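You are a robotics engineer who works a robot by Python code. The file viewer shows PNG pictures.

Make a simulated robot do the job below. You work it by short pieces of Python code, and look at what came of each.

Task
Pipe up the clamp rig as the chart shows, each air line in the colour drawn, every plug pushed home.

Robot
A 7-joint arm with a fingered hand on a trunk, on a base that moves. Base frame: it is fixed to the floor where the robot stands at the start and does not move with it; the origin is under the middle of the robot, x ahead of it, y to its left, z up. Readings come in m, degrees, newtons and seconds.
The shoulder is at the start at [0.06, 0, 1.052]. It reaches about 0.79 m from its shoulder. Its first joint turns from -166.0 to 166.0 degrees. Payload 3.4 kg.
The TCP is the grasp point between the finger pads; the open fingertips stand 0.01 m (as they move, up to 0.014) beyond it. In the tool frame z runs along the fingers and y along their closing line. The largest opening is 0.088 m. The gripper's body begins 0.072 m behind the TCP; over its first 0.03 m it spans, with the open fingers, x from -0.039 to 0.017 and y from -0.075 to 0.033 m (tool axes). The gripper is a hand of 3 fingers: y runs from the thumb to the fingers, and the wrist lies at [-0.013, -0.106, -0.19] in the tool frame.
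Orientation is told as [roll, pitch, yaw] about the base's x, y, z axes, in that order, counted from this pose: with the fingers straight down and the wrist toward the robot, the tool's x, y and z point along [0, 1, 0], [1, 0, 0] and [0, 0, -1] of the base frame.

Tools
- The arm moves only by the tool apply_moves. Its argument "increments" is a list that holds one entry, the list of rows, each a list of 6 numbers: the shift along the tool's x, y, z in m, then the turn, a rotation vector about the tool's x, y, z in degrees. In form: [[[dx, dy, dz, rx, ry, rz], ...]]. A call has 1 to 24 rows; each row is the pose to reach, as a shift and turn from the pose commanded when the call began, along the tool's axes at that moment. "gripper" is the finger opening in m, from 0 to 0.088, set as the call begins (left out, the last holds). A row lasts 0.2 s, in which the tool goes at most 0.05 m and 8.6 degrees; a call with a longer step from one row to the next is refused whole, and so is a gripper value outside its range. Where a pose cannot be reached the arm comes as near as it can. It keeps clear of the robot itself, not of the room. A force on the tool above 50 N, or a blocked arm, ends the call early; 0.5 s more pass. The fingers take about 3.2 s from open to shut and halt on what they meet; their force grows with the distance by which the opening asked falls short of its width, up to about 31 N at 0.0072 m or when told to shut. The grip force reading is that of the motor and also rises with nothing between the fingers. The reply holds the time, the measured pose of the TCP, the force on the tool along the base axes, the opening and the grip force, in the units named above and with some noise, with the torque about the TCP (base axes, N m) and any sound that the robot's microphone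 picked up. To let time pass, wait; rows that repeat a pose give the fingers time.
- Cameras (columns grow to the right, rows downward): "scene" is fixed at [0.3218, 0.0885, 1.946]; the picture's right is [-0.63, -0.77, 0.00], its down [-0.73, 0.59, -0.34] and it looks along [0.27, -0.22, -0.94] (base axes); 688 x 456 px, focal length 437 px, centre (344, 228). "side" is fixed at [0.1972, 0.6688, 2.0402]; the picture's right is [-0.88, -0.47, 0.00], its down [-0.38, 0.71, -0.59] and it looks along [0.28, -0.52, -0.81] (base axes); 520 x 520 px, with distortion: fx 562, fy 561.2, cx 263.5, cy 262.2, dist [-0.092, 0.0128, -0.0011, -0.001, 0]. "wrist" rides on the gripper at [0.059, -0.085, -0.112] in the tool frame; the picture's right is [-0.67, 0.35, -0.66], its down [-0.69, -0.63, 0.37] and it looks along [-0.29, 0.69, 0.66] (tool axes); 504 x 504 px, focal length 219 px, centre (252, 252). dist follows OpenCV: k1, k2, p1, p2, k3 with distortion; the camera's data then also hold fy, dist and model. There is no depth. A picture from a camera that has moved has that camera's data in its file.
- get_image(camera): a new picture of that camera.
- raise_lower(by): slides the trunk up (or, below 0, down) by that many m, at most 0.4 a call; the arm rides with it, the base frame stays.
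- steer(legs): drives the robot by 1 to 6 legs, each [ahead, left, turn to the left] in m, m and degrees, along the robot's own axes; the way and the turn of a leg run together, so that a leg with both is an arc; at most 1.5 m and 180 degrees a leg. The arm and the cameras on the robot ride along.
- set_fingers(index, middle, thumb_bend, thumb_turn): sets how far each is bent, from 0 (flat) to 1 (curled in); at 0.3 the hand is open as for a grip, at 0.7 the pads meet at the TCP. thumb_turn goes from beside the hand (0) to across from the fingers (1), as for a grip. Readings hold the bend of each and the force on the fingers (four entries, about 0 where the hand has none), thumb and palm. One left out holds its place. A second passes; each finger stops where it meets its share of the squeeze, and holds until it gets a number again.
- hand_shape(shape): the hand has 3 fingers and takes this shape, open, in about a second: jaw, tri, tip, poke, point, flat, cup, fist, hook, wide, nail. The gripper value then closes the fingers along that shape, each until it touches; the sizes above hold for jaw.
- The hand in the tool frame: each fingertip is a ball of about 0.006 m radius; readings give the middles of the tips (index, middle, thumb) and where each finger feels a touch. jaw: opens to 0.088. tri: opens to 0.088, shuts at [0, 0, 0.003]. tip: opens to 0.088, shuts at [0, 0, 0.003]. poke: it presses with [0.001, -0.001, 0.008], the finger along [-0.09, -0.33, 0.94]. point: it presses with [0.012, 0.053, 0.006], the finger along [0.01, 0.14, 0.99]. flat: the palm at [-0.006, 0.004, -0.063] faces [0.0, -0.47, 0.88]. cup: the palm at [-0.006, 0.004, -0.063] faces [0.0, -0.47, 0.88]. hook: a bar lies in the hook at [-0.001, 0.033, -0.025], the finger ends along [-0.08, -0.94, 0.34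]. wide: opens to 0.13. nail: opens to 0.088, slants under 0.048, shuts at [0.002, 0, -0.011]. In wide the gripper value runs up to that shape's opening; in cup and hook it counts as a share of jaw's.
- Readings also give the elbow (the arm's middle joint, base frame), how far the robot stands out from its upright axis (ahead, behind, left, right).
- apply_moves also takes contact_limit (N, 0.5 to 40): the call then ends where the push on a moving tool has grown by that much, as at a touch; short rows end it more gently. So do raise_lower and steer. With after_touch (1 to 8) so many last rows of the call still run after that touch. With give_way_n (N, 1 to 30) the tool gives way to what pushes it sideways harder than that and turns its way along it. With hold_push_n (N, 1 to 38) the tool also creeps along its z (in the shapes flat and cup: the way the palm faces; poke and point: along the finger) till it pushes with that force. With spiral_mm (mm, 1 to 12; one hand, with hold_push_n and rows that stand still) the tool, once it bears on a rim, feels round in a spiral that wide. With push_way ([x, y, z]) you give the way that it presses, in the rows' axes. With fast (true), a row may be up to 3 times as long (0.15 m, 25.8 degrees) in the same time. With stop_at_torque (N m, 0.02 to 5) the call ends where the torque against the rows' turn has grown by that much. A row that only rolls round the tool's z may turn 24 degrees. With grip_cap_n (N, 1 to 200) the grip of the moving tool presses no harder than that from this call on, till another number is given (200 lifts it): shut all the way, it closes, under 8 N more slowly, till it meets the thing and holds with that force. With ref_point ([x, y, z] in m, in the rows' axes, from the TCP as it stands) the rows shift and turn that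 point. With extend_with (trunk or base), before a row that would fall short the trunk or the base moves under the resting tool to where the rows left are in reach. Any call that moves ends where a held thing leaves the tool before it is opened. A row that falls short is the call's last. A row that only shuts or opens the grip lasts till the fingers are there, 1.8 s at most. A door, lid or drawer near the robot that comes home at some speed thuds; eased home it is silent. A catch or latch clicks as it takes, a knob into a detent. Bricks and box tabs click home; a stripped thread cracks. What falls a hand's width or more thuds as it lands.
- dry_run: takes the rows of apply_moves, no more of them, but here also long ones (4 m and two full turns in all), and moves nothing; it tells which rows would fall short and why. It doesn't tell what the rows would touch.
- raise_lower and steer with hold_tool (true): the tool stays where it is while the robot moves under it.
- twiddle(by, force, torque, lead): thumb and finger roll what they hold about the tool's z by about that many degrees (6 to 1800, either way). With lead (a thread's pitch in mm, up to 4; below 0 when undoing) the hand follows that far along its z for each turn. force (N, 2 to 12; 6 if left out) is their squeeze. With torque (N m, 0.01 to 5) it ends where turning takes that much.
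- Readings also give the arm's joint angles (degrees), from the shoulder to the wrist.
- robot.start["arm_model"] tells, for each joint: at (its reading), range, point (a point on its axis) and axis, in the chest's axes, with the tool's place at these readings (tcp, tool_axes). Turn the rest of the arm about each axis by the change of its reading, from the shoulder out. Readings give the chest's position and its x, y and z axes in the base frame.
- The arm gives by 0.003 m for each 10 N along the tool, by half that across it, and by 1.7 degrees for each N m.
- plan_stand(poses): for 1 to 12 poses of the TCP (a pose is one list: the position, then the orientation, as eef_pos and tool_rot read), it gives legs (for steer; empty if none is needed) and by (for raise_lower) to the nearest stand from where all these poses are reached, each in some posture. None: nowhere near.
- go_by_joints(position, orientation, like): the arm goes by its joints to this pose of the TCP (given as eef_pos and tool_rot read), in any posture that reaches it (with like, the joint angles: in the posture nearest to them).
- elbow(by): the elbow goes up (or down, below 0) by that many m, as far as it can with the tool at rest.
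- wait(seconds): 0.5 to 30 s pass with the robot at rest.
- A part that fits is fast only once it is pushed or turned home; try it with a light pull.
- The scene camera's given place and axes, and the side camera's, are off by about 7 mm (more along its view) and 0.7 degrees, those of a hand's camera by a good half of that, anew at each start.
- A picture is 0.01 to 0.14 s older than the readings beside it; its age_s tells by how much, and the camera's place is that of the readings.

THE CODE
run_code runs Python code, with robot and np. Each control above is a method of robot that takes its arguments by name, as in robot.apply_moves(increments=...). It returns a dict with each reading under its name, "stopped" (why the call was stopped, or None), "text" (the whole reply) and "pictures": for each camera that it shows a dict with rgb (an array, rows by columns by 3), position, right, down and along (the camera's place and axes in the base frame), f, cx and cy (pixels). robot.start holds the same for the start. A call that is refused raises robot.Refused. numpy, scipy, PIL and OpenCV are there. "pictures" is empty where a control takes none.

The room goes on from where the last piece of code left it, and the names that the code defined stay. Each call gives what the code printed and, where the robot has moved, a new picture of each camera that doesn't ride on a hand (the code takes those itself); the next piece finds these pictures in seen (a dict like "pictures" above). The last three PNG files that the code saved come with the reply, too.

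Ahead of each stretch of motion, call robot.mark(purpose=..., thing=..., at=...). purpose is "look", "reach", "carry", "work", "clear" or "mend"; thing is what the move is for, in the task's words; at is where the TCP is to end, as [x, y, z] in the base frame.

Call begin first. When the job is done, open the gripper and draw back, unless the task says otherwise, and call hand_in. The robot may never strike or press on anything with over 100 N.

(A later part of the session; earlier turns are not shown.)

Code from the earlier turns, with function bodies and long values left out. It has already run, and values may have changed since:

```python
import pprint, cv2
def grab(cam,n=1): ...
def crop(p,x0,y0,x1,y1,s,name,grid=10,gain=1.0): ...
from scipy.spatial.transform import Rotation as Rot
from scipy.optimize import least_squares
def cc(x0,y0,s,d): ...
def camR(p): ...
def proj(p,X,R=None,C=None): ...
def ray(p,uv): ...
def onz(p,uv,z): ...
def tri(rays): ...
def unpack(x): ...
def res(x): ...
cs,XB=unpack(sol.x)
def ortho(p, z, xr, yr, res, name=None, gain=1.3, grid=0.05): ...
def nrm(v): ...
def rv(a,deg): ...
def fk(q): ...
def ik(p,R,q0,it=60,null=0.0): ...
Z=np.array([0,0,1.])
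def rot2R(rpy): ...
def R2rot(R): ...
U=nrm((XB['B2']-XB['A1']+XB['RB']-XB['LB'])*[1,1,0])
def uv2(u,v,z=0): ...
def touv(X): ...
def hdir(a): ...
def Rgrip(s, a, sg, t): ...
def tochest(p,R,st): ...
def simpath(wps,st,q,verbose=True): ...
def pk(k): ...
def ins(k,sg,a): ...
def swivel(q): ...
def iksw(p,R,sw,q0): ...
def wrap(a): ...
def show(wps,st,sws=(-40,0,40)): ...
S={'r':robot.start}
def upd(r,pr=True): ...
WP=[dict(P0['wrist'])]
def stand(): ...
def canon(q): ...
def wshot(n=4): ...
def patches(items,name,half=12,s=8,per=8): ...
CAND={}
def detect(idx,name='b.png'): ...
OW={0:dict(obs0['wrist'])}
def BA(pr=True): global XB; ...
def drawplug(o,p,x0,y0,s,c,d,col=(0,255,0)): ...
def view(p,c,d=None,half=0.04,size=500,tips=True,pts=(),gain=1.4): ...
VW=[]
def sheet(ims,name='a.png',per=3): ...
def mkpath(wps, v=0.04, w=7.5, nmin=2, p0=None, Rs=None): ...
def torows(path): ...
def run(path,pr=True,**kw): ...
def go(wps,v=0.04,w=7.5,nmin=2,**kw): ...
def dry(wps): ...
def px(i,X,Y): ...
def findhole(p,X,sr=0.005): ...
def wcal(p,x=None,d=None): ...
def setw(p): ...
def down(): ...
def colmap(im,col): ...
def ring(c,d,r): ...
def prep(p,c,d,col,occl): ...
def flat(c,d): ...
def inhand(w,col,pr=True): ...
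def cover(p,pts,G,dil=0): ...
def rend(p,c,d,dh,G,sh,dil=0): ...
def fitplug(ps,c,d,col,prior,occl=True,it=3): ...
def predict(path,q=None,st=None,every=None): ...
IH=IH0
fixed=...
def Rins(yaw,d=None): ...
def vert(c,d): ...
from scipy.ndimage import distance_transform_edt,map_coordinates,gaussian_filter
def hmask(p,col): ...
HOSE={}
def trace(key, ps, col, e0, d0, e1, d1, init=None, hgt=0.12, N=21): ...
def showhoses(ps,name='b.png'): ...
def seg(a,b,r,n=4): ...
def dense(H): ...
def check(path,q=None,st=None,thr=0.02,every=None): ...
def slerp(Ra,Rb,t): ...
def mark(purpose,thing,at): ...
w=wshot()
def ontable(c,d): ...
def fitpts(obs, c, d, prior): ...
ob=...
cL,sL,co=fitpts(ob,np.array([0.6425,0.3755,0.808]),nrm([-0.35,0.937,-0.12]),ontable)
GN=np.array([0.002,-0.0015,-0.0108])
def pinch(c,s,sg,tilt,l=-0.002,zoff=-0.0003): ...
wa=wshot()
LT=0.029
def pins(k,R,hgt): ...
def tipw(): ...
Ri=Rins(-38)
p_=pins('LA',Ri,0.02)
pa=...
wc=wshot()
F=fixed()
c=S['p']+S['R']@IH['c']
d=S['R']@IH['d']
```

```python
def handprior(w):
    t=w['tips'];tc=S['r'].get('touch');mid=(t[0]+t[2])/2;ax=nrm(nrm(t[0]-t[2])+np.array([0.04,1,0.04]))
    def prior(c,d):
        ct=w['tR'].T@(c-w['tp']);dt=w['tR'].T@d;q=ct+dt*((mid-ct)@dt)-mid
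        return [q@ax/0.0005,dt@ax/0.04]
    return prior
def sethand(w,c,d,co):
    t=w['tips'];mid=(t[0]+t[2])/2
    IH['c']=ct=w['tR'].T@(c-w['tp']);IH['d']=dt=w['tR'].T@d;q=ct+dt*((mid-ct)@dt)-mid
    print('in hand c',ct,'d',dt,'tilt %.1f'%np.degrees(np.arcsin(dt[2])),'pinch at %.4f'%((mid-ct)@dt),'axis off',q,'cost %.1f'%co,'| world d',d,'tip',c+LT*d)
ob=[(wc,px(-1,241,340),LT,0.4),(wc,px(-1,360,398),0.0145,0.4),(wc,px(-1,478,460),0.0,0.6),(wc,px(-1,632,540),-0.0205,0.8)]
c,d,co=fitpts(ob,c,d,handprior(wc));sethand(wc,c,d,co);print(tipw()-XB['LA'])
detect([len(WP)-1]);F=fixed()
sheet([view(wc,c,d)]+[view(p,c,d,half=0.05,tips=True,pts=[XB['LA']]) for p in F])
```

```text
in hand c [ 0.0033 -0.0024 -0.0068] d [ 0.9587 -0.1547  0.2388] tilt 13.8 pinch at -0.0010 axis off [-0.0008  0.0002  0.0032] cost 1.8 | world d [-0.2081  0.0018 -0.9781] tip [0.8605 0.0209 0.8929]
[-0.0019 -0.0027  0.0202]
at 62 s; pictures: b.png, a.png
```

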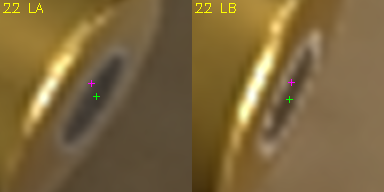

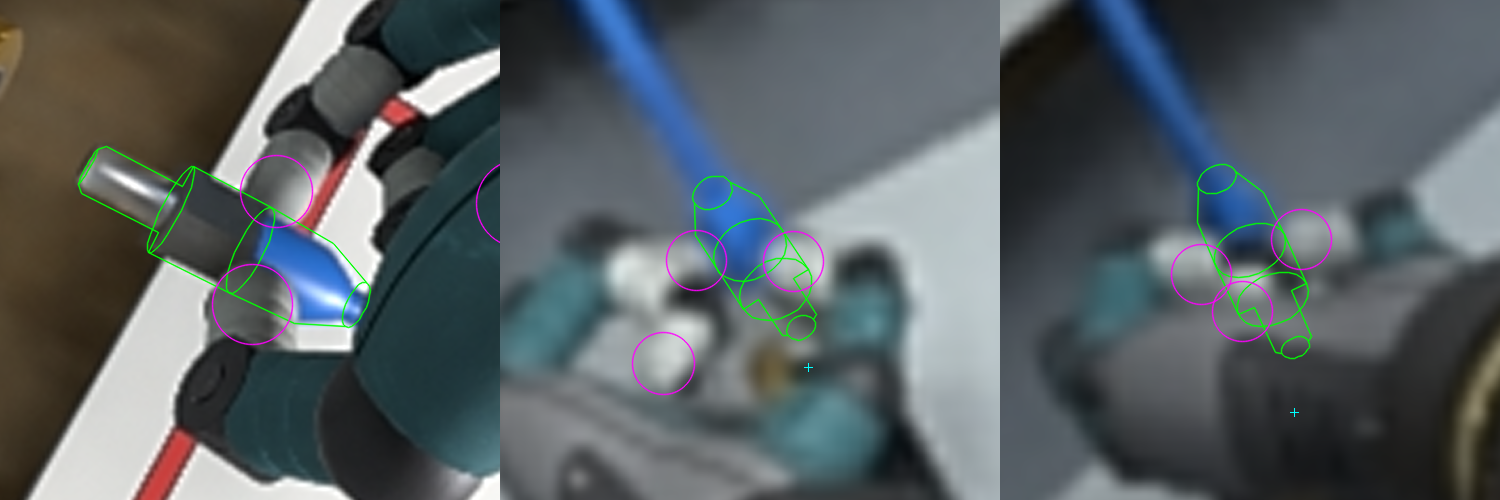

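```python
OW[22]=dict(CAND[22]);BA(False);print(XB['LA'],XB['A1'])
c,d,co=fitpts(ob,c,d,handprior(wc));sethand(wc,c,d,co)
Ri=Rins(-38);p_=pins('LA',Ri,0.004)
check(mkpath([(p_-0.02*Z,Ri)]))
mark('work','blue plug into the left clamp, inner port',p_-0.018*Z)
r=go([(p_+0.008*Z,Ri),(p_,Ri)],v=0.008,w=5)
wc=wshot();F=fixed();c=S['p']+S['R']@IH['c'];d=S['R']@IH['d'];print(tipw()-XB['LA'])
sheet([view(p,c,d,half=0.04,size=750,tips=False,pts=[XB['LA']]) for p in F]+[view(wc,c+0.012*d,None,size=750,tips=False,pts=[XB['LA']]),view(wc,c,d,size=750,tips=False,pts=[XB['LA']])],per=2)
```

```text
cost 65.65117368674592 dof 185 w [0.6352 0.0973 0.0875] [-0.0016  0.0016 -0.0056] sd [0.0003 0.0004 0.0006] A1 sd [0.0007 0.0004 0.0005]
[0.863  0.0233 0.8731] [ 0.6994 -0.0478  0.868 ]
in hand c [ 0.0036 -0.0024 -0.0071] d [ 0.96   -0.1574  0.2317] tilt 13.4 pinch at -0.0012 axis off [-0.0007  0.0003  0.003 ] cost 2.1 | world d [-0.2149  0.0052 -0.9766] tip [0.8601 0.0213 0.8928]
 row 3 [   8.   73.   42.   75.   12.  -55. -121.] elbow z 1.10 sw -41
 err 0.000 margin 39 maxdq 9 | pLA/thumb 5@3; pLA/index 11@3; table/cam 16@3
eef_pos: [0.8705, 0.0194, 0.9091] | contact_force: [-0.8, -0.2, -0.7] | torque: [0.03, -0.04, 0.0] | grip_width: 0.0059 | gripper_force: 14.4 | bend: [0.74, 1.0, 0.5, 1.0] | finger forces: [14.8, 0.0, 0.1, 0.1, 13.7, 0.1] | fingertips: [[0.0052, 0.0079, -0.0098], [-0.0076, -0.001, -0.0489], [0.0005, -0.0138, -0.0114]] | touch: [[0.0025, 0.0035, -0.007], -, [0.0023, -0.0098, -0.0069]] | joint angles: [7.8, 69.6, 41.3, 76.3, 14.5, -53.2, -121.5] | elbow: [0.4359, -0.0491, 1.1185] | joints allow a turn about the tool's z of: [70.0, -30.0] | chest position: [0.1329, 0.0172, 1.0508] | rot [-76.5, -8.8, 40.3] | t 63.5 | stopped None
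[0.0008 0.0005 0.0049]
at 63 s; pictures: scene, side, a.png
```

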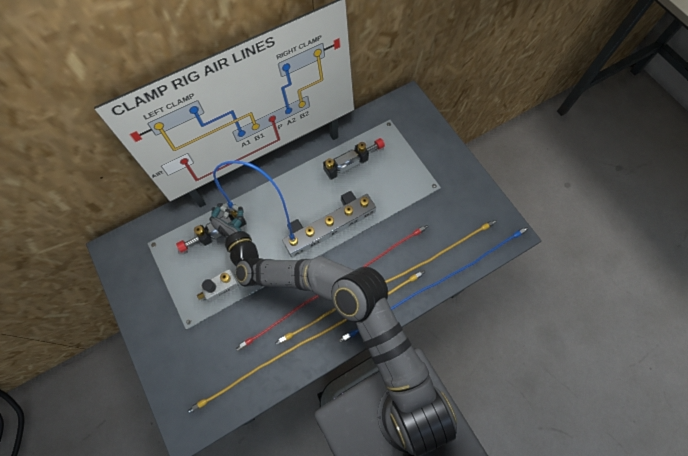

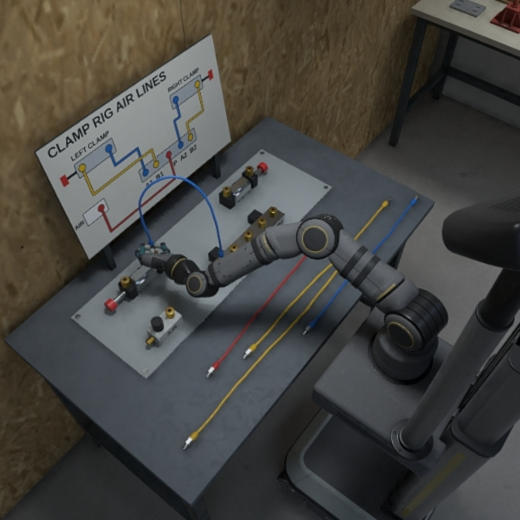

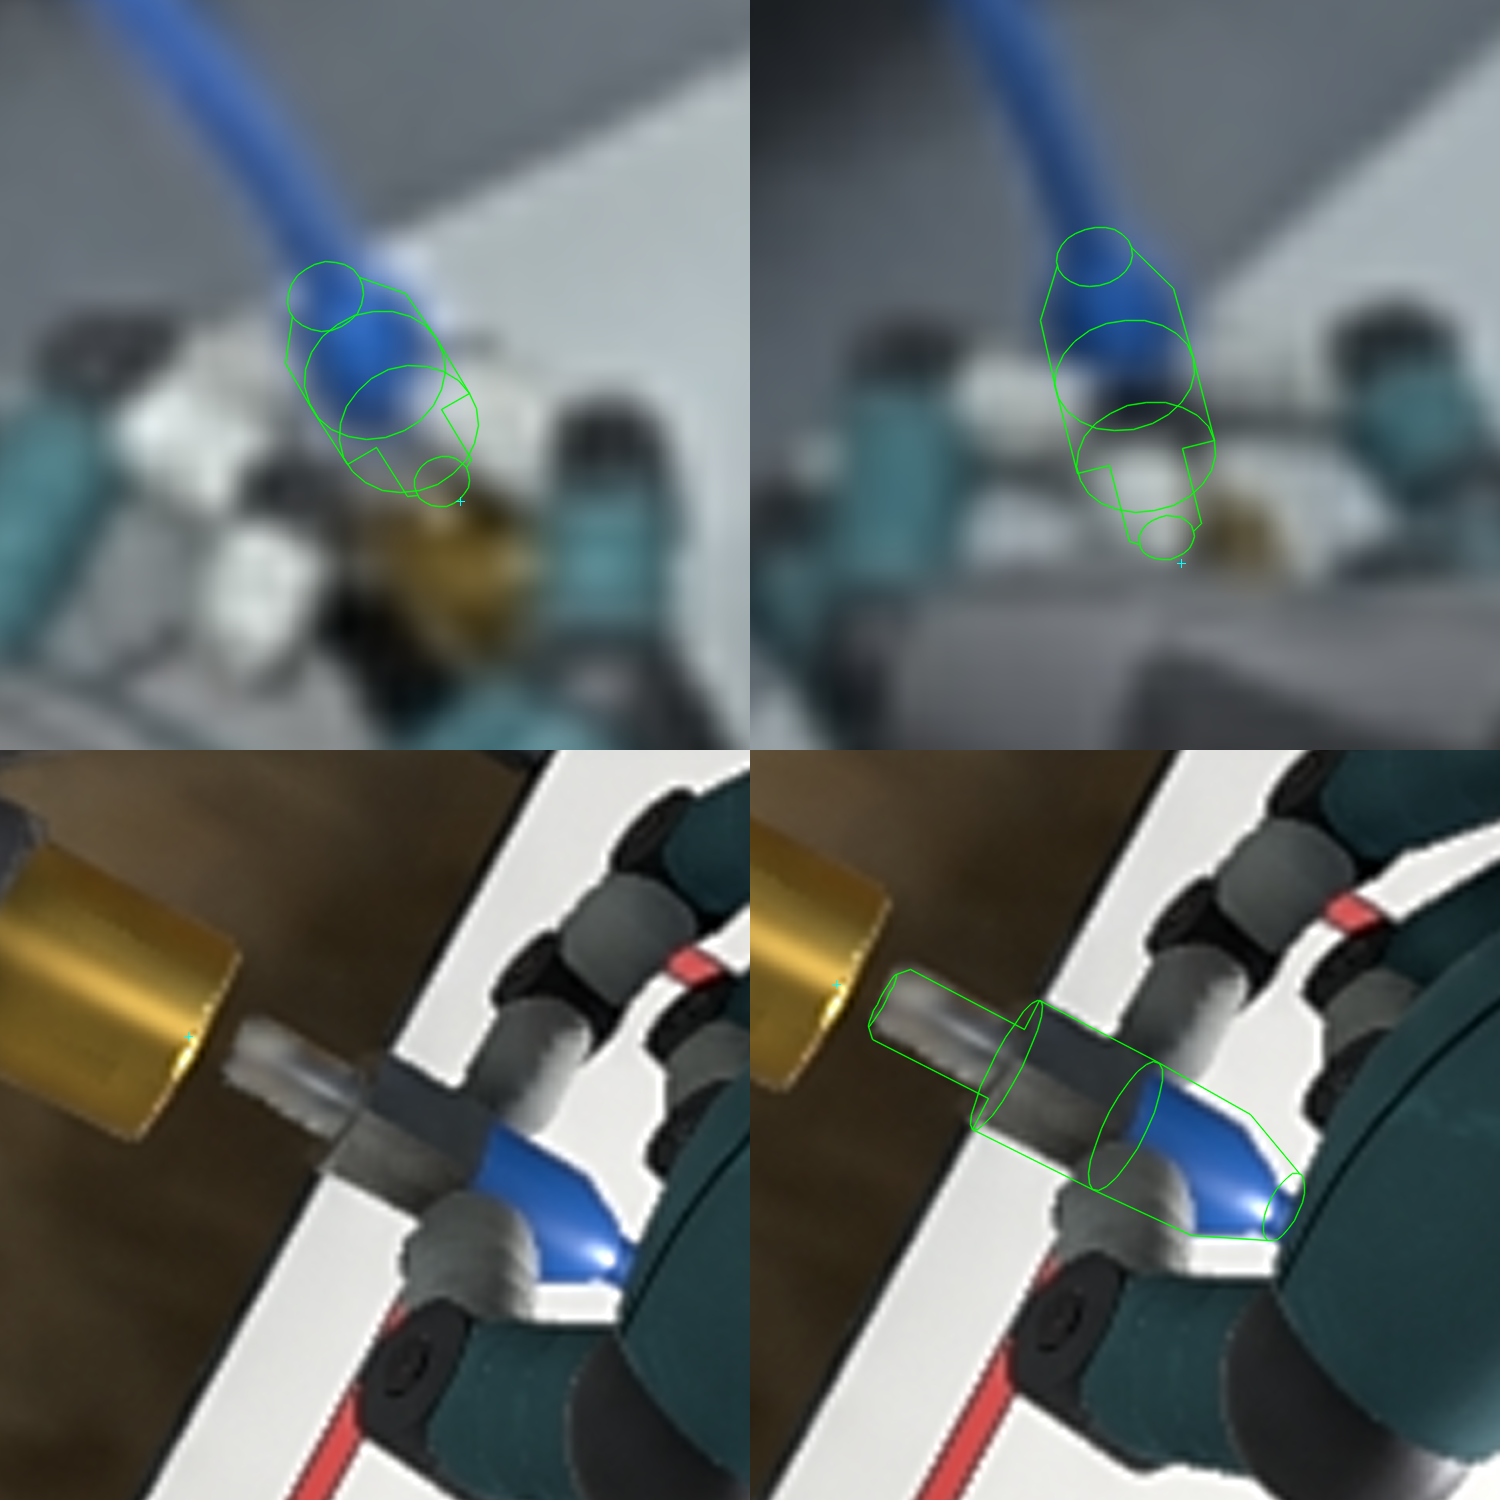

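```python
err=(XB['LA']-tipw())*[1,1,0]
r=run([(S['cp']+err-z*Z,Ri) for z in np.arange(2,15)*0.001],contact_limit=4)
wc=wshot();F=fixed();c=S['p']+S['R']@IH['c'];d=S['R']@IH['d'];print(tipw()-XB['LA'])
sheet([view(wc,c+0.012*d,None,size=750,tips=False,pts=[XB['LA']]),view(wc,c,d,size=750,tips=False,pts=[XB['LA']])],per=2)
```

```text
eef_pos: [0.8702, 0.0207, 0.9049] | contact_force: [0.0, 0.3, 2.3] | torque: [0.02, 0.04, -0.03] | grip_width: 0.0063 | gripper_force: 29.3 | bend: [0.74, 1.0, 0.5, 1.0] | finger forces: [27.6, 0.1, 0.0, 0.0, 28.7, 0.1] | fingertips: [[0.0031, 0.007, -0.0099], [-0.0076, -0.001, -0.0489], [0.0027, -0.0129, -0.011]] | touch: [[0.0019, 0.0031, -0.0058], -, [0.003, -0.0098, -0.0079]] | joint angles: [7.5, 69.9, 41.0, 76.3, 14.4, -53.5, -121.1] | elbow: [0.4402, -0.0472, 1.1193] | joints allow a turn about the tool's z of: [70.0, -30.0] | chest position: [0.1326, 0.0172, 1.0507] | stopped in row 5: the force on the tool changed by as much as was asked; the commanded pose now lies on the row's line, as far along as the tool got | rot [-76.5, -8.8, 40.3] | t 65.0 | stopped stopped in row 5: the force on the tool changed by as much as was asked; the commanded pose now lies on the row's line, as far along as the tool got
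[0.0005 0.0018 0.0007]
at 65 s; pictures: scene, side, a.png
```

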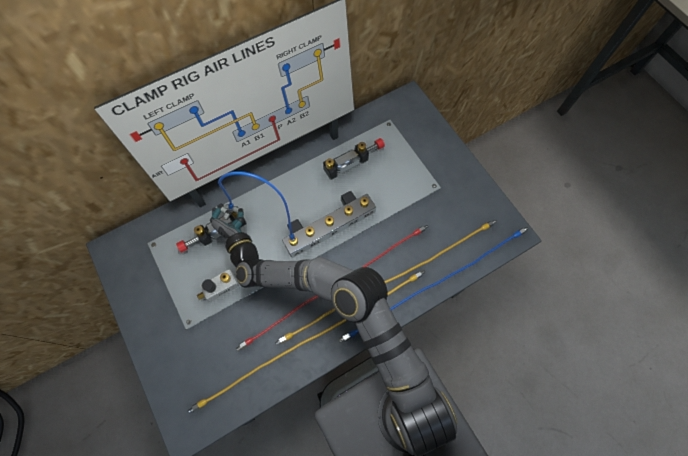

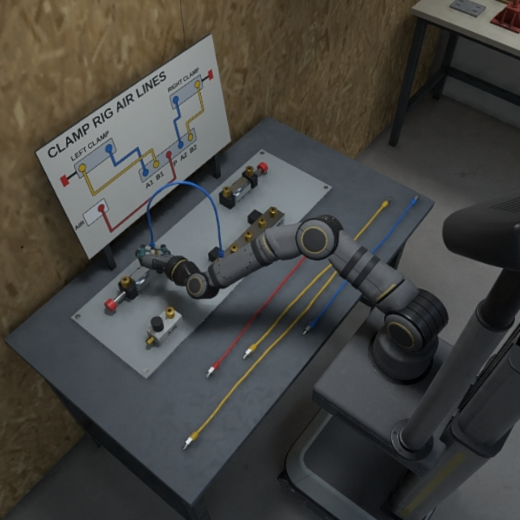

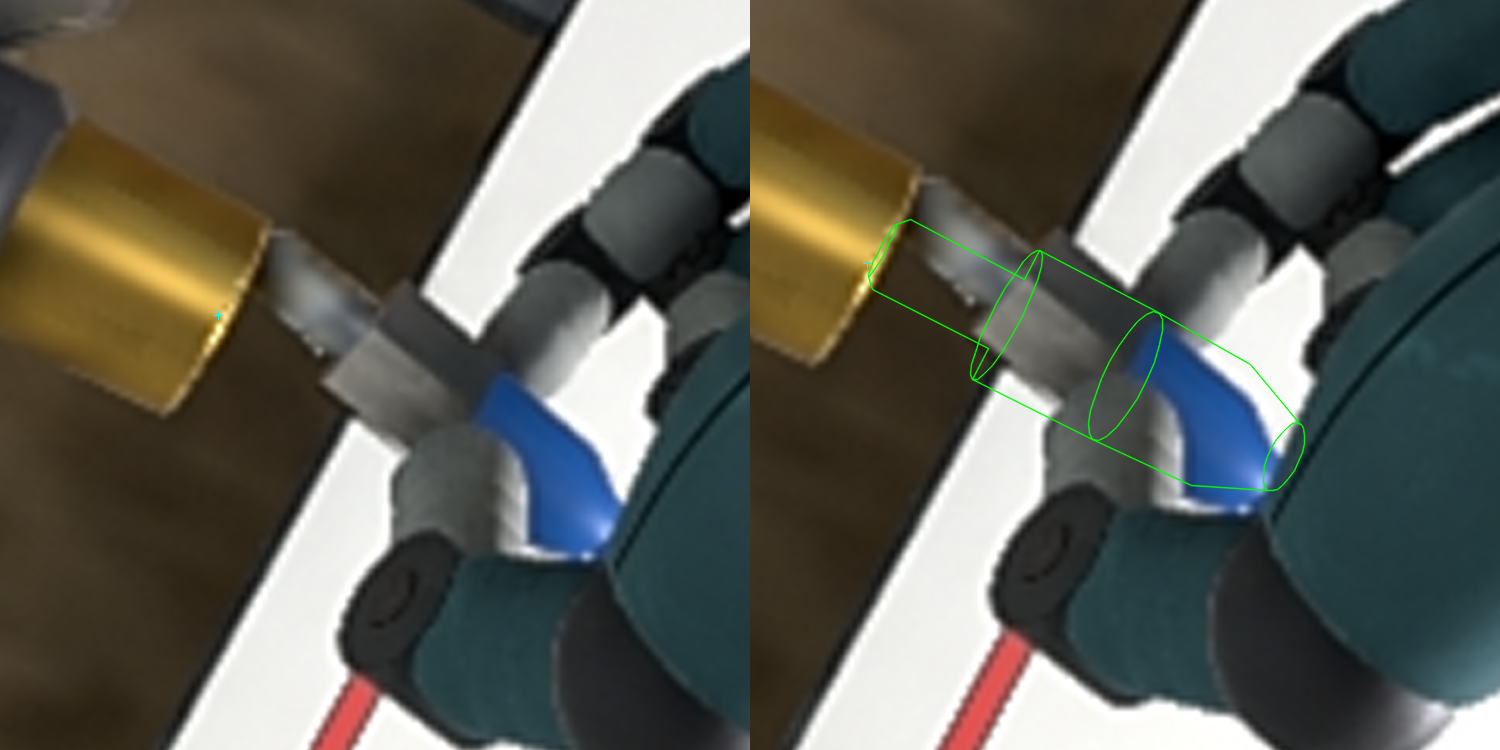

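```python
ob=[(wc,px(-2,275,258),LT,0.4),(wc,px(-2,368,334),0.0145,0.4),(wc,px(-2,468,420),0.0,0.6),(wc,px(-2,606,528),-0.0205,1.0)]
c,d,co=fitpts(ob,c,d,handprior(wc));sethand(wc,c,d,co);print(tipw()-XB['LA'])
sheet([view(p,c,d,half=0.04,size=750,tips=False,pts=[XB['LA']]) for p in F]+[view(F[0],c,None,half=0.04,size=750,tips=False,gain=2),view(wc,c,d,size=750,tips=True,pts=[XB['LA']])],per=2)
```

```text
in hand c [ 0.0041 -0.0027 -0.0077] d [ 0.9979 -0.062   0.0191] tilt 1.1 pinch at -0.0012 axis off [-0.      0.0004  0.0027] cost 11.5 | world d [-0.0716  0.2203 -0.9728] tip [0.8609 0.0321 0.8741]
[-0.0022  0.0088  0.0011]
at 65 s; pictures: a.png
```

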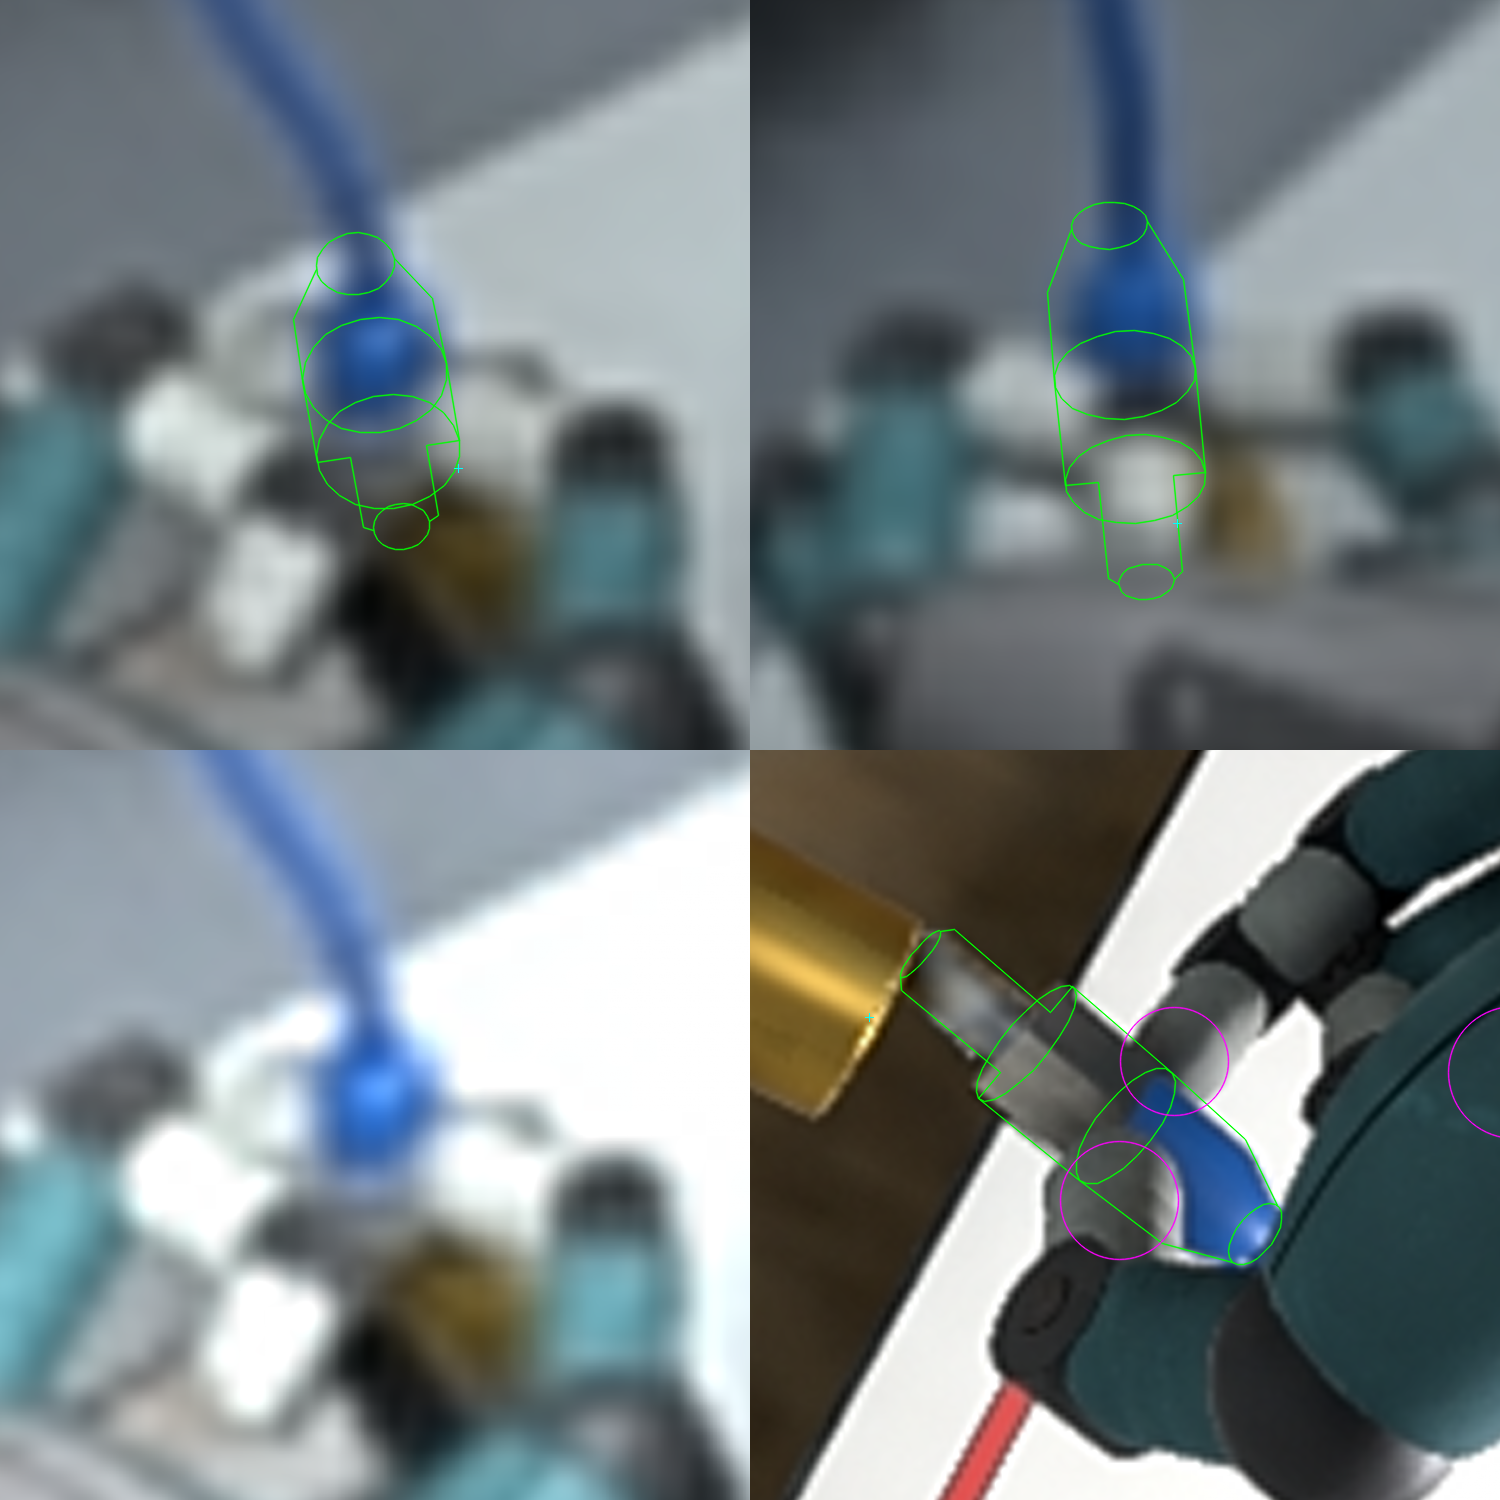

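```python
cA=wa['tp']+wa['tR']@[0.012,-0.002,-0.007]
sheet([view(wa,cA,None,half=0.026,size=800,tips=False,gain=2.2),view(wc,c+0.008*d,None,half=0.026,size=800,tips=False,gain=3),view(WP[-2],WP[-2]['tp']+WP[-2]['tR']@[0.012,-0.003,-0.005],None,half=0.026,size=800,tips=False,gain=3.5),view(WP[-3],WP[-3]['tp']+WP[-3]['tR']@[0.012,-0.003,-0.005],None,half=0.026,size=800,tips=False,gain=3)],per=2)
```

```text
at 65 s; pictures: a.png
```

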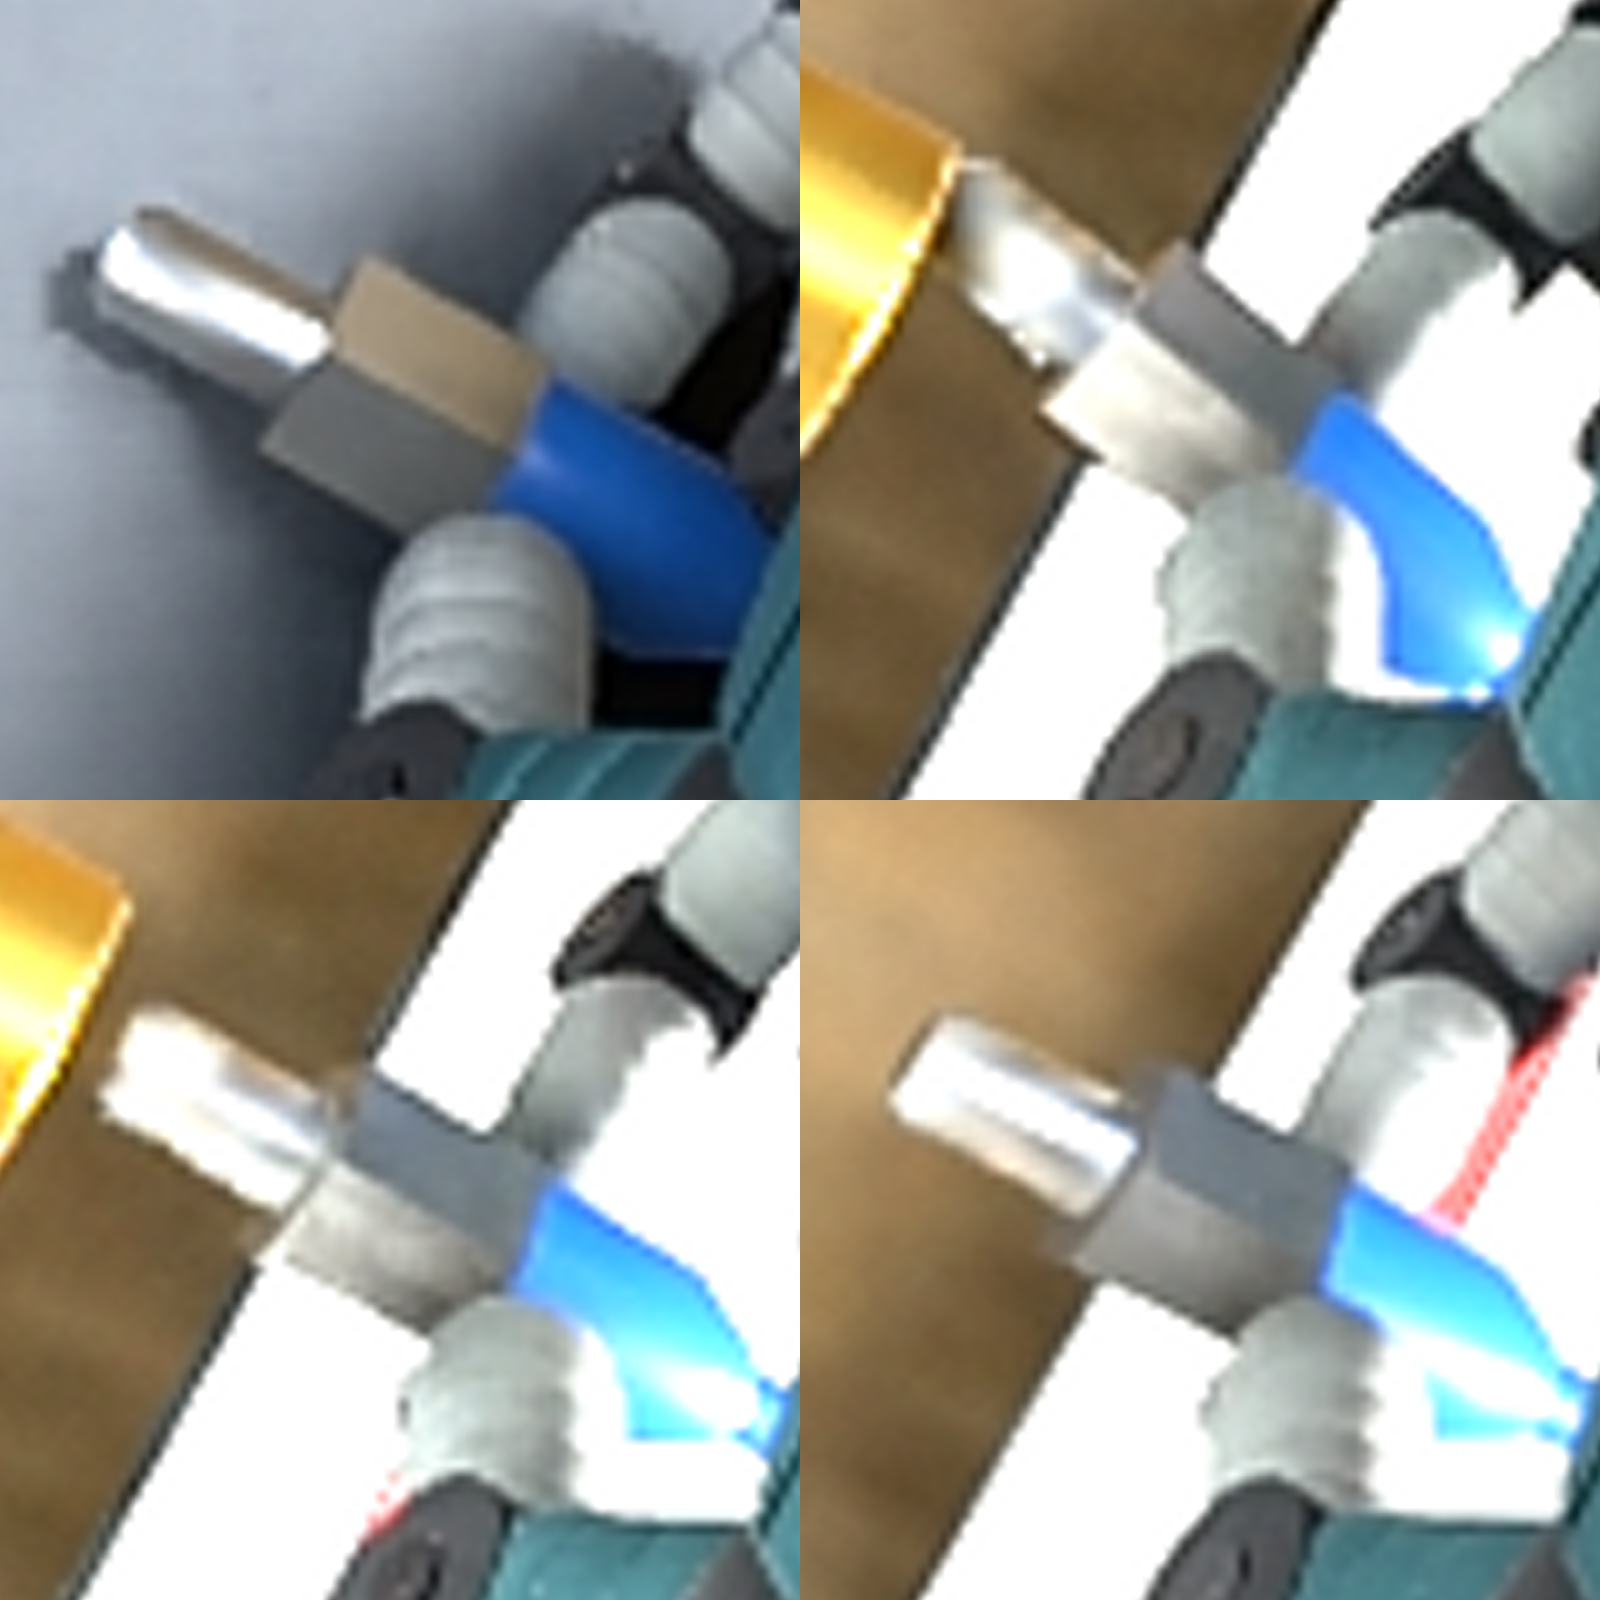

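```python
GEO=dict(rc=0.0081,lx=0.0142,lt=0.029,rs=0.004,r0=0.0071,l1=0.0125,l2=0.0205,r2=0.0038)
def edges(p,c,d,a,g,sel=None):
    # list of (name, 3D start, 3D end)
    b=np.cross(d,a);vd=nrm(c-p['C']);n=nrm(np.cross(d,vd));E={}
    K=[np.cos(k*np.pi/3)*a+np.sin(k*np.pi/3)*b for k in range(6)]
    vis=[nrm(K[k]+K[(k+1)%6])@nrm(p['C']-(c+0.007*nrm(K[k]+K[(k+1)%6]))) for k in range(6)]
    face=d@nrm(p['C']-c-g['lx']*d)
    for k in range(6):
        k2=(k+1)%6;P0_,P1_=c+g['rc']*K[k],c+g['rc']*K[k2];L=g['lx']*d
        if sel is not None or max(vis[k],vis[k-1])>0: E['r%d'%k]=(P0_,P0_+L)
        if sel is not None or vis[k]>0.35: E['f%d'%k]=(P0_+L,P1_+L);E['b%d'%k]=(P0_,P1_)
        if sel is not None or (vis[k]<-0.35 and face>0.12): E['g%d'%k]=(P0_+L,P1_+L)
    for s,nm in((1,'+'),(-1,'-')):
        E['s'+nm]=(c+(g['lx']+0.001)*d+s*n*g['rs'],c+(g['lt']-0.001)*d+s*n*g['rs'])
        E['v'+nm]=(c-0.001*d+s*n*g['r0'],c-g['l1']*d+s*n*g['r0'])
        E['c'+nm]=(c-g['l1']*d+s*n*g['r0'],c-g['l2']*d+s*n*g['r2'])
    m=np.cross(n,d);m=m*np.sign(m@vd)*np.sign(face)*0.003
    E['t']=(c+g['lt']*d+m-n*0.0025,c+g['lt']*d+m+n*0.0025)
    return E
def occmask(p):
    m=np.zeros((504,504),np.uint8);T=lambda t:p['tp']+p['tR']@np.array(t)
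    def cap(a,b,r):
        for t in np.linspace(0,1,12):
            X=T(np.array(a)*(1-t)+np.array(b)*t);uv=proj(p,X);cv2.circle(m,(int(uv[0]*8-4),int(uv[1]*8-4)),int(8*r*p['f']/((X-p['C'])@p['R'][:,2])),1,-1,8,3)
    t=p['tips'][2];cap(t,t+[0,-0.016,-0.003],0.0075)
    im=p['f32'];R,G,B=im[...,0],im[...,1],im[...,2]
    teal=(((G-R)/(G+6)>0.15)&(np.abs(B-G)/(G+6)<0.3)).astype(np.uint8)
    teal=cv2.dilate(cv2.morphologyEx(cv2.morphologyEx(teal,cv2.MORPH_CLOSE,np.ones((3,3))),cv2.MORPH_OPEN,np.ones((7,7))),np.ones((7,7)))
    return (m|teal)>0
def edgefit(p,c,d,prior,a=None,free=(),srs=(2.5,1.8,1.3,1.0,0.9),mask=None):
    im=np.sqrt(p['f32'].astype(float)+4)*16;om=occmask(p) if mask is None else mask
    if a is None:
        a0=nrm(np.cross(d,c-p['C']));out=[edgefit(p,c,d,prior,rv(d,t)@a0,free,srs,om) for t in range(0,60,10)]
        return max(out,key=lambda o:o['score'])
    g=dict(GEO)
    for sr in srs:
        M=[];off=np.arange(-sr-0.5,sr+0.51,0.1)
        for k,(A,B) in edges(p,c,d,a,g).items():
            ua,ub=proj(p,A),proj(p,B);L=np.linalg.norm(ub-ua)
            if L<3: continue
            nv=np.array([ub[1]-ua[1],ua[0]-ub[0]])/L;ns=max(1,int(round(L/5)))
            for j in range(ns):
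                ts=0.12+0.76*(j+np.linspace(0.1,0.9,5))/ns;uv=ua+np.outer(ts,ub-ua)
                if om[uv[:,1].astype(int).clip(0,503),uv[:,0].astype(int).clip(0,503)].any(): continue
                X=A+ts.mean()*(B-A)
                if k[0]=='g' and abs((X-c)@nrm(np.cross(d,c-p['C'])))<0.0047: continue
                Q=uv[None]+off[:,None,None]*nv-0.5
                pr=np.stack([map_coordinates(im[...,ch],[Q[...,1],Q[...,0]],order=1).mean(1) for ch in range(3)],1)
                gr=gaussian_filter(np.linalg.norm(pr[10:]-pr[:-10],axis=1),2,mode='nearest');o=off[5:-5]
                pk=[i for i in range(1,len(gr)-1) if gr[i]>=gr[i-1] and gr[i]>gr[i+1] and gr[i]>5]
                if not pk: continue
                i=max(pk,key=lambda i:min(gr[i],60)*np.exp(-0.5*(o[i]/sr)**2))
                M.append((k,ts.mean(),uv.mean(0)+o[i]*nv,nv,min(1,gr[i]/25)))
        b=np.cross(d,a);c0,d0,a0,g0=c,d,a,dict(g)
        def un(x):
            R=Rot.from_rotvec(0.03*(x[3]*a0+x[4]*b)+0.1*x[5]*d0).as_matrix();g=dict(g0)
            for j,k in enumerate(free): g[k]+=x[7+j]*0.001
            return c0+0.001*x[:3],R@d0,R@a0,g
        def f(x):
            c_,d_,a_,g_=un(x);g2=dict(g_)
            for k in ('rc','rs','r0','r2'): g2[k]+=x[6]*0.0001
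            E=edges(p,c_,d_,a_,g2,sel=True)
            X=np.array([E[k][0]+t*(E[k][1]-E[k][0]) for k,t,*_ in M]);e=((proj(p,X)-np.array([m[2] for m in M]))*np.array([m[3] for m in M])).sum(1)
            e=e/0.25;e=np.sign(e)*np.sqrt(2*np.log1p(e*e/2))*np.array([m[4] for m in M])
            return np.concatenate([e,prior(c_,d_),[x[6]]])
        s=least_squares(f,np.zeros(7+len(free)),max_nfev=20);c,d,a,g=un(s.x)
    wt=np.array([m[4] for m in M]);score=(wt*np.exp(-0.25*(s.fun[:len(M)]/wt)**2)).sum()-0.25*(s.fun[len(M):]**2).sum()
    return dict(c=c,d=d,a=a,g=g,score=score,n=len(M),M=M)
def viewfit(p,o,size=750,half=0.032,pts=(),gain=2):
    im=view(p,o['c']+0.005*o['d'],None,half=half,size=size,tips=False,gain=gain,pts=pts);_,x0,y0,s=VW[-1]
    T=lambda uv:tuple(int(v) for v in (uv-[x0,y0])*s)
    for k,(A,B) in edges(p,o['c'],o['d'],o['a'],o['g']).items(): cv2.line(im,T(proj(p,A)),T(proj(p,B)),(0,255,0),1,cv2.LINE_AA)
    for m in o['M']: cv2.circle(im,T(m[2]),2,(255,0,0),-1)
    return im
def weakprior(w,sy=0.001,sd=0.12):
    t=w['tips'];mid=(t[0]+t[2])/2;ax=nrm(nrm(t[0]-t[2])+np.array([0.04,1,0.04]))
    def prior(c,d):
        ct=w['tR'].T@(c-w['tp']);dt=w['tR'].T@d;q=ct+dt*((mid-ct)@dt)-mid
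        return [q@ax/sy,dt@ax/sd]
    return prior
ims=[]
for i,ct,dt in [(21,[0.004,-0.002,-0.0105],[0.94,0,0.33]),(22,[0.0036,-0.0024,-0.0071],[0.96,-0.157,0.23]),(23,[0.0036,-0.0024,-0.0071],[0.96,-0.157,0.23]),(24,[0.0041,-0.0027,-0.0075],[0.985,0.05,0.16]),(15,[0.0022,-0.0031,-0.012],[-0.99,0.087,-0.104]),(17,[0.0035,-0.0027,-0.0116],[-1,0.0085,-0.018])]:
    p=WP[i];o=edgefit(p,p['tp']+p['tR']@ct,p['tR']@nrm(dt),weakprior(p),free=('lx','lt') if i>20 else ())
    print(i,p['tR'].T@(o['c']-p['tp']),p['tR'].T@o['d'],'w',o['d'],o['c']+o['g']['lt']*o['d']-XB['LA' if i>20 else 'A1'],'%.1f/%d'%(o['score'],o['n']),'%.4f %.4f'%(o['g']['lx'],o['g']['lt']));ims.append(viewfit(p,o,size=600))
sheet(ims)
```

```text
21 [ 0.0047 -0.0022 -0.0097] [ 0.9219 -0.0083  0.3874] w [-0.3238  0.9423 -0.0854] [-0.2309  0.3817 -0.0685] 27.6/33 0.0141 0.0285
22 [ 0.0048 -0.0022 -0.0058] [ 0.97   -0.1599  0.1832] w [-0.2495  0.0395 -0.9676] [-0.0029 -0.0014  0.0201] 25.9/35 0.0138 0.0273
23 [ 0.0047 -0.0021 -0.0056] [ 0.9721 -0.121   0.2008] w [ 0.0041  0.045  -0.999 ] [0.0021 0.0013 0.0051] 26.1/35 0.0139 0.0273
24 [ 0.0023 -0.0021 -0.0063] [ 0.9979 -0.0319  0.057 ] w [-0.0241  0.2123 -0.9769] [0.0006 0.0075 0.0017] 22.7/32 0.0186 0.0298
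15 [ 0.003  -0.0041 -0.0122] [-0.9938  0.1038 -0.0395] w [-0.0181 -0.0489 -0.9986] [-0.0007 -0.0028  0.0025] 17.4/21 0.0142 0.0290
17 [ 0.0043 -0.0032 -0.0116] [-0.9984  0.0435  0.0366] w [ 0.0615  0.0067 -0.9981] [ 0.0023 -0.0009 -0.0074] 17.4/20 0.0142 0.0290
at 65 s; pictures: a.png
```

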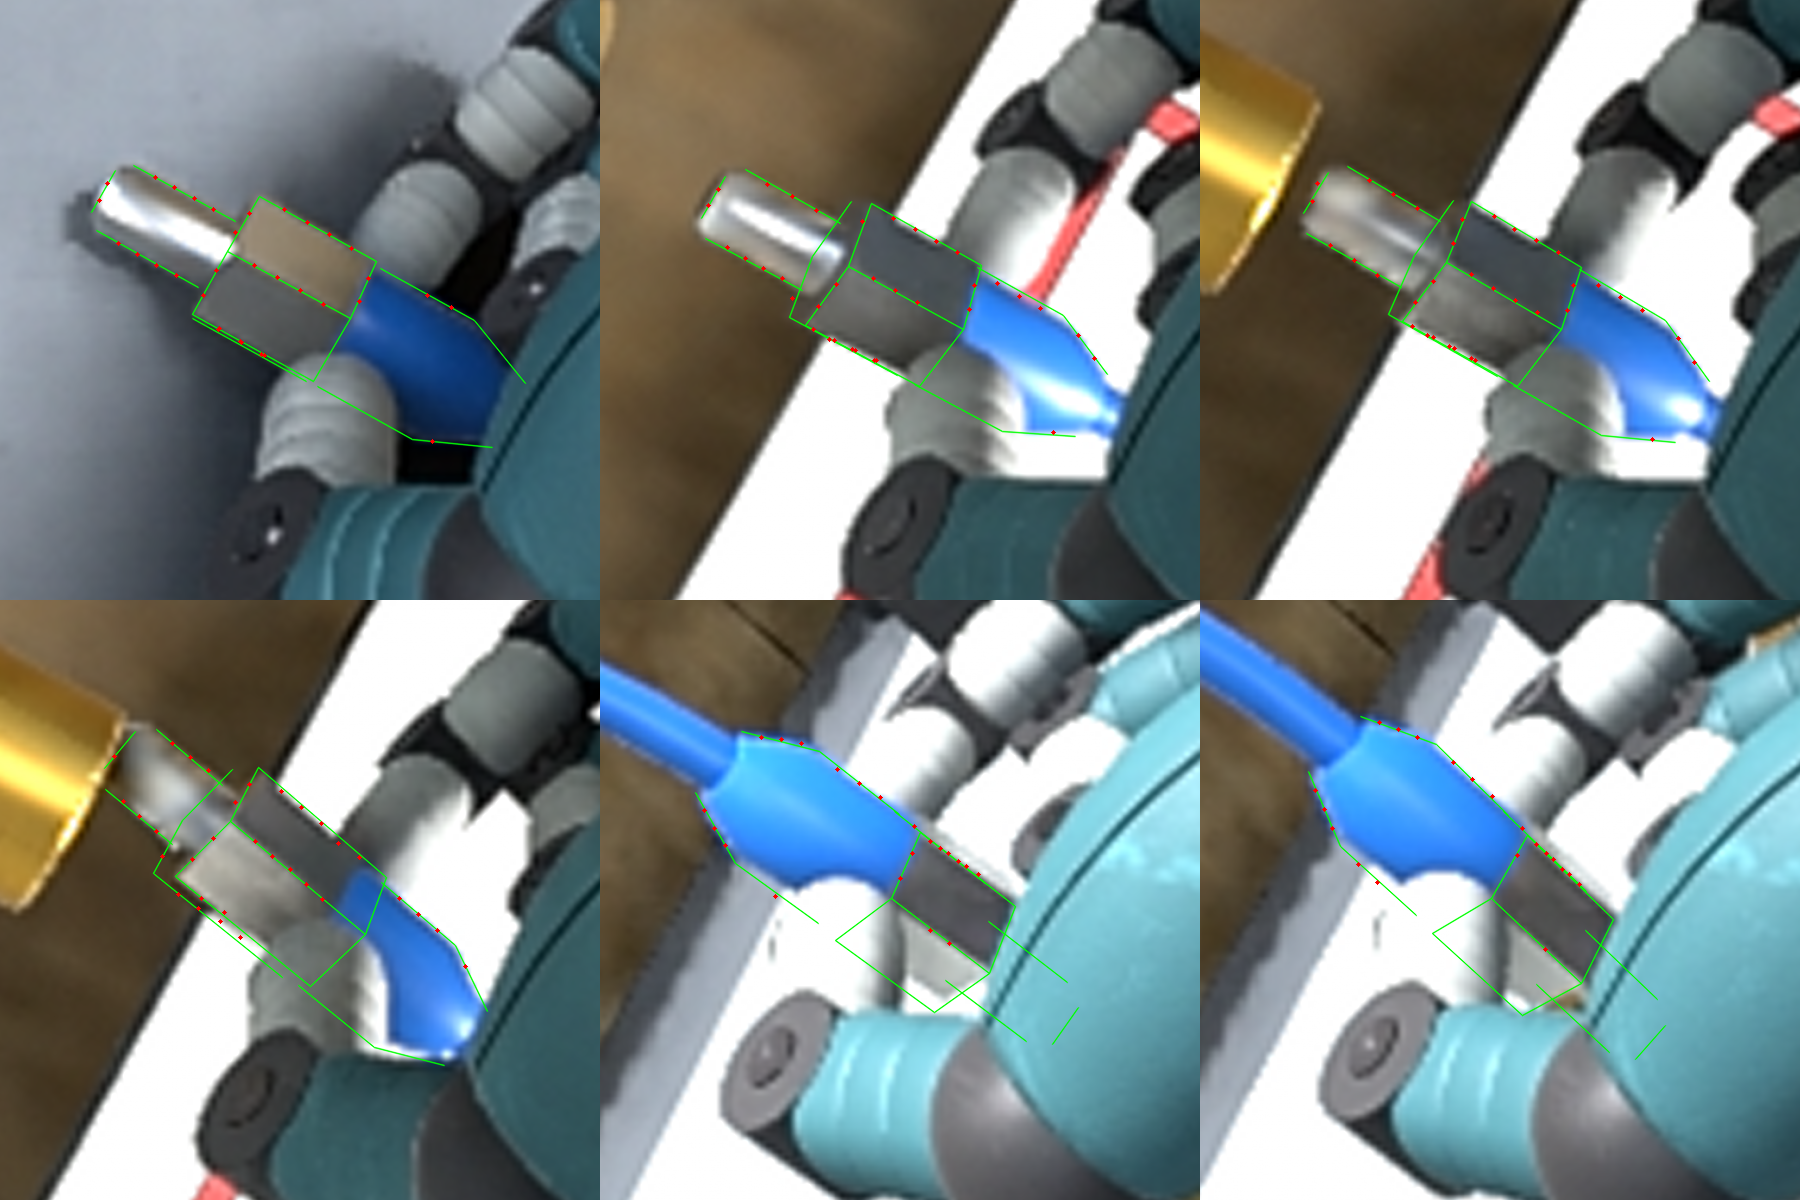

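```python
GEO.update(lx=0.014,lt=0.028);LT=0.028
def measure(w,tries=((0,0),(0.0015,0),(-0.0015,0),(0,0.1),(0,-0.1))):
    c=w['tp']+w['tR']@IH['c'];d=w['tR']@IH['d'];vd=nrm(c-w['C']);om=occmask(w)
    o=edgefit(w,c,d,weakprior(w),mask=om);os_=[o]
    for dl,dv in tries:
        d2=nrm(o['d']+dv*vd);a=nrm(o['a']-d2*(o['a']@d2));os_.append(edgefit(w,o['c']+dl*d,d2,weakprior(w),a,mask=om))
    o=max(os_,key=lambda o:o['score']);print('fits',['%.1f:%.2f'%(x['score'],x['d']@vd) for x in os_]);sethand(w,o['c'],o['d'],o['score']);return o
IH.update(c=np.array([0.005,-0.0022,-0.006]),d=nrm([0.985,0.05,0.16]))
o=measure(wc);print(tipw()-XB['LA']);im0=viewfit(wc,o,pts=[XB['LA']])
S['cR']=Ri.copy()
dd=IH['d'].copy();dd[2]=max(dd[2],0.15);dd[1]=np.clip(dd[1],-0.05,0.03)
Ri=Rins(-38,dd);p_=pins('LA',Ri,0.003)
check(mkpath([(p_-0.02*Z,Ri)]))
mark('mend','blue plug into the left clamp, inner port',p_-0.018*Z)
r=go([(S['cp']+0.005*Z,S['cR']),(p_+0.002*Z,Ri),(p_,Ri)],v=0.004,w=4)
wc=wshot();o=measure(wc);print(tipw()-XB['LA'])
sheet([im0,viewfit(wc,o,pts=[XB['LA']])])
```

```text
fits ['22.1:-0.09', '21.1:-0.10', '21.5:-0.09', '21.4:-0.10', '21.3:-0.10', '21.2:-0.10']
in hand c [ 0.0049 -0.0028 -0.0067] d [0.9581 0.1302 0.2551] tilt 14.8 pinch at -0.0029 axis off [-0.0008 -0.0002  0.003 ] cost 22.1 | world d [ 0.2296  0.1626 -0.9596] tip [0.8699 0.0296 0.8745]
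[0.0069 0.0064 0.0014]
 row 3 [   7.   68.   39.   76.   21.  -46. -131.] elbow z 1.12 sw -36
 err 0.000 margin 41 maxdq 4 | pLA/index 7@3; pLA/thumb 8@3
eef_pos: [0.8669, 0.0187, 0.907] | contact_force: [0.4, 1.1, -1.0] | torque: [0.0, 0.02, 0.01] | grip_width: 0.0056 | gripper_force: 31.2 | bend: [0.74, 1.0, 0.5, 1.0] | finger forces: [29.0, 0.1, 0.1, 0.0, 28.9, 0.0] | fingertips: [[0.0031, 0.007, -0.0099], [-0.0076, -0.001, -0.0489], [0.0027, -0.0129, -0.011]] | touch: [[0.0019, 0.0042, -0.0057], -, [0.0029, -0.0101, -0.0069]] | joint angles: [7.2, 65.0, 38.9, 77.3, 24.2, -44.5, -132.5] | elbow: [0.4323, -0.0468, 1.1356] | joints allow a turn about the tool's z of: [80.0, -20.0] | chest position: [0.1329, 0.0173, 1.0508] | rot [-74.8, 1.7, 42.8] | t 66.6 | stopped None
fits ['21.6:-0.10', '21.5:-0.10', '21.7:-0.10', '21.2:-0.10', '21.6:-0.05', '21.2:-0.10']
in hand c [ 0.0049 -0.0025 -0.0064] d [0.9593 0.1197 0.2558] tilt 14.8 pinch at -0.0030 axis off [-0.0009  0.0001  0.0032] cost 21.7 | world d [ 0.063   0.0648 -0.9959] tip [0.8617 0.0243 0.8762]
[-0.0014  0.001   0.0031]
at 67 s; pictures: scene, side, a.png
```

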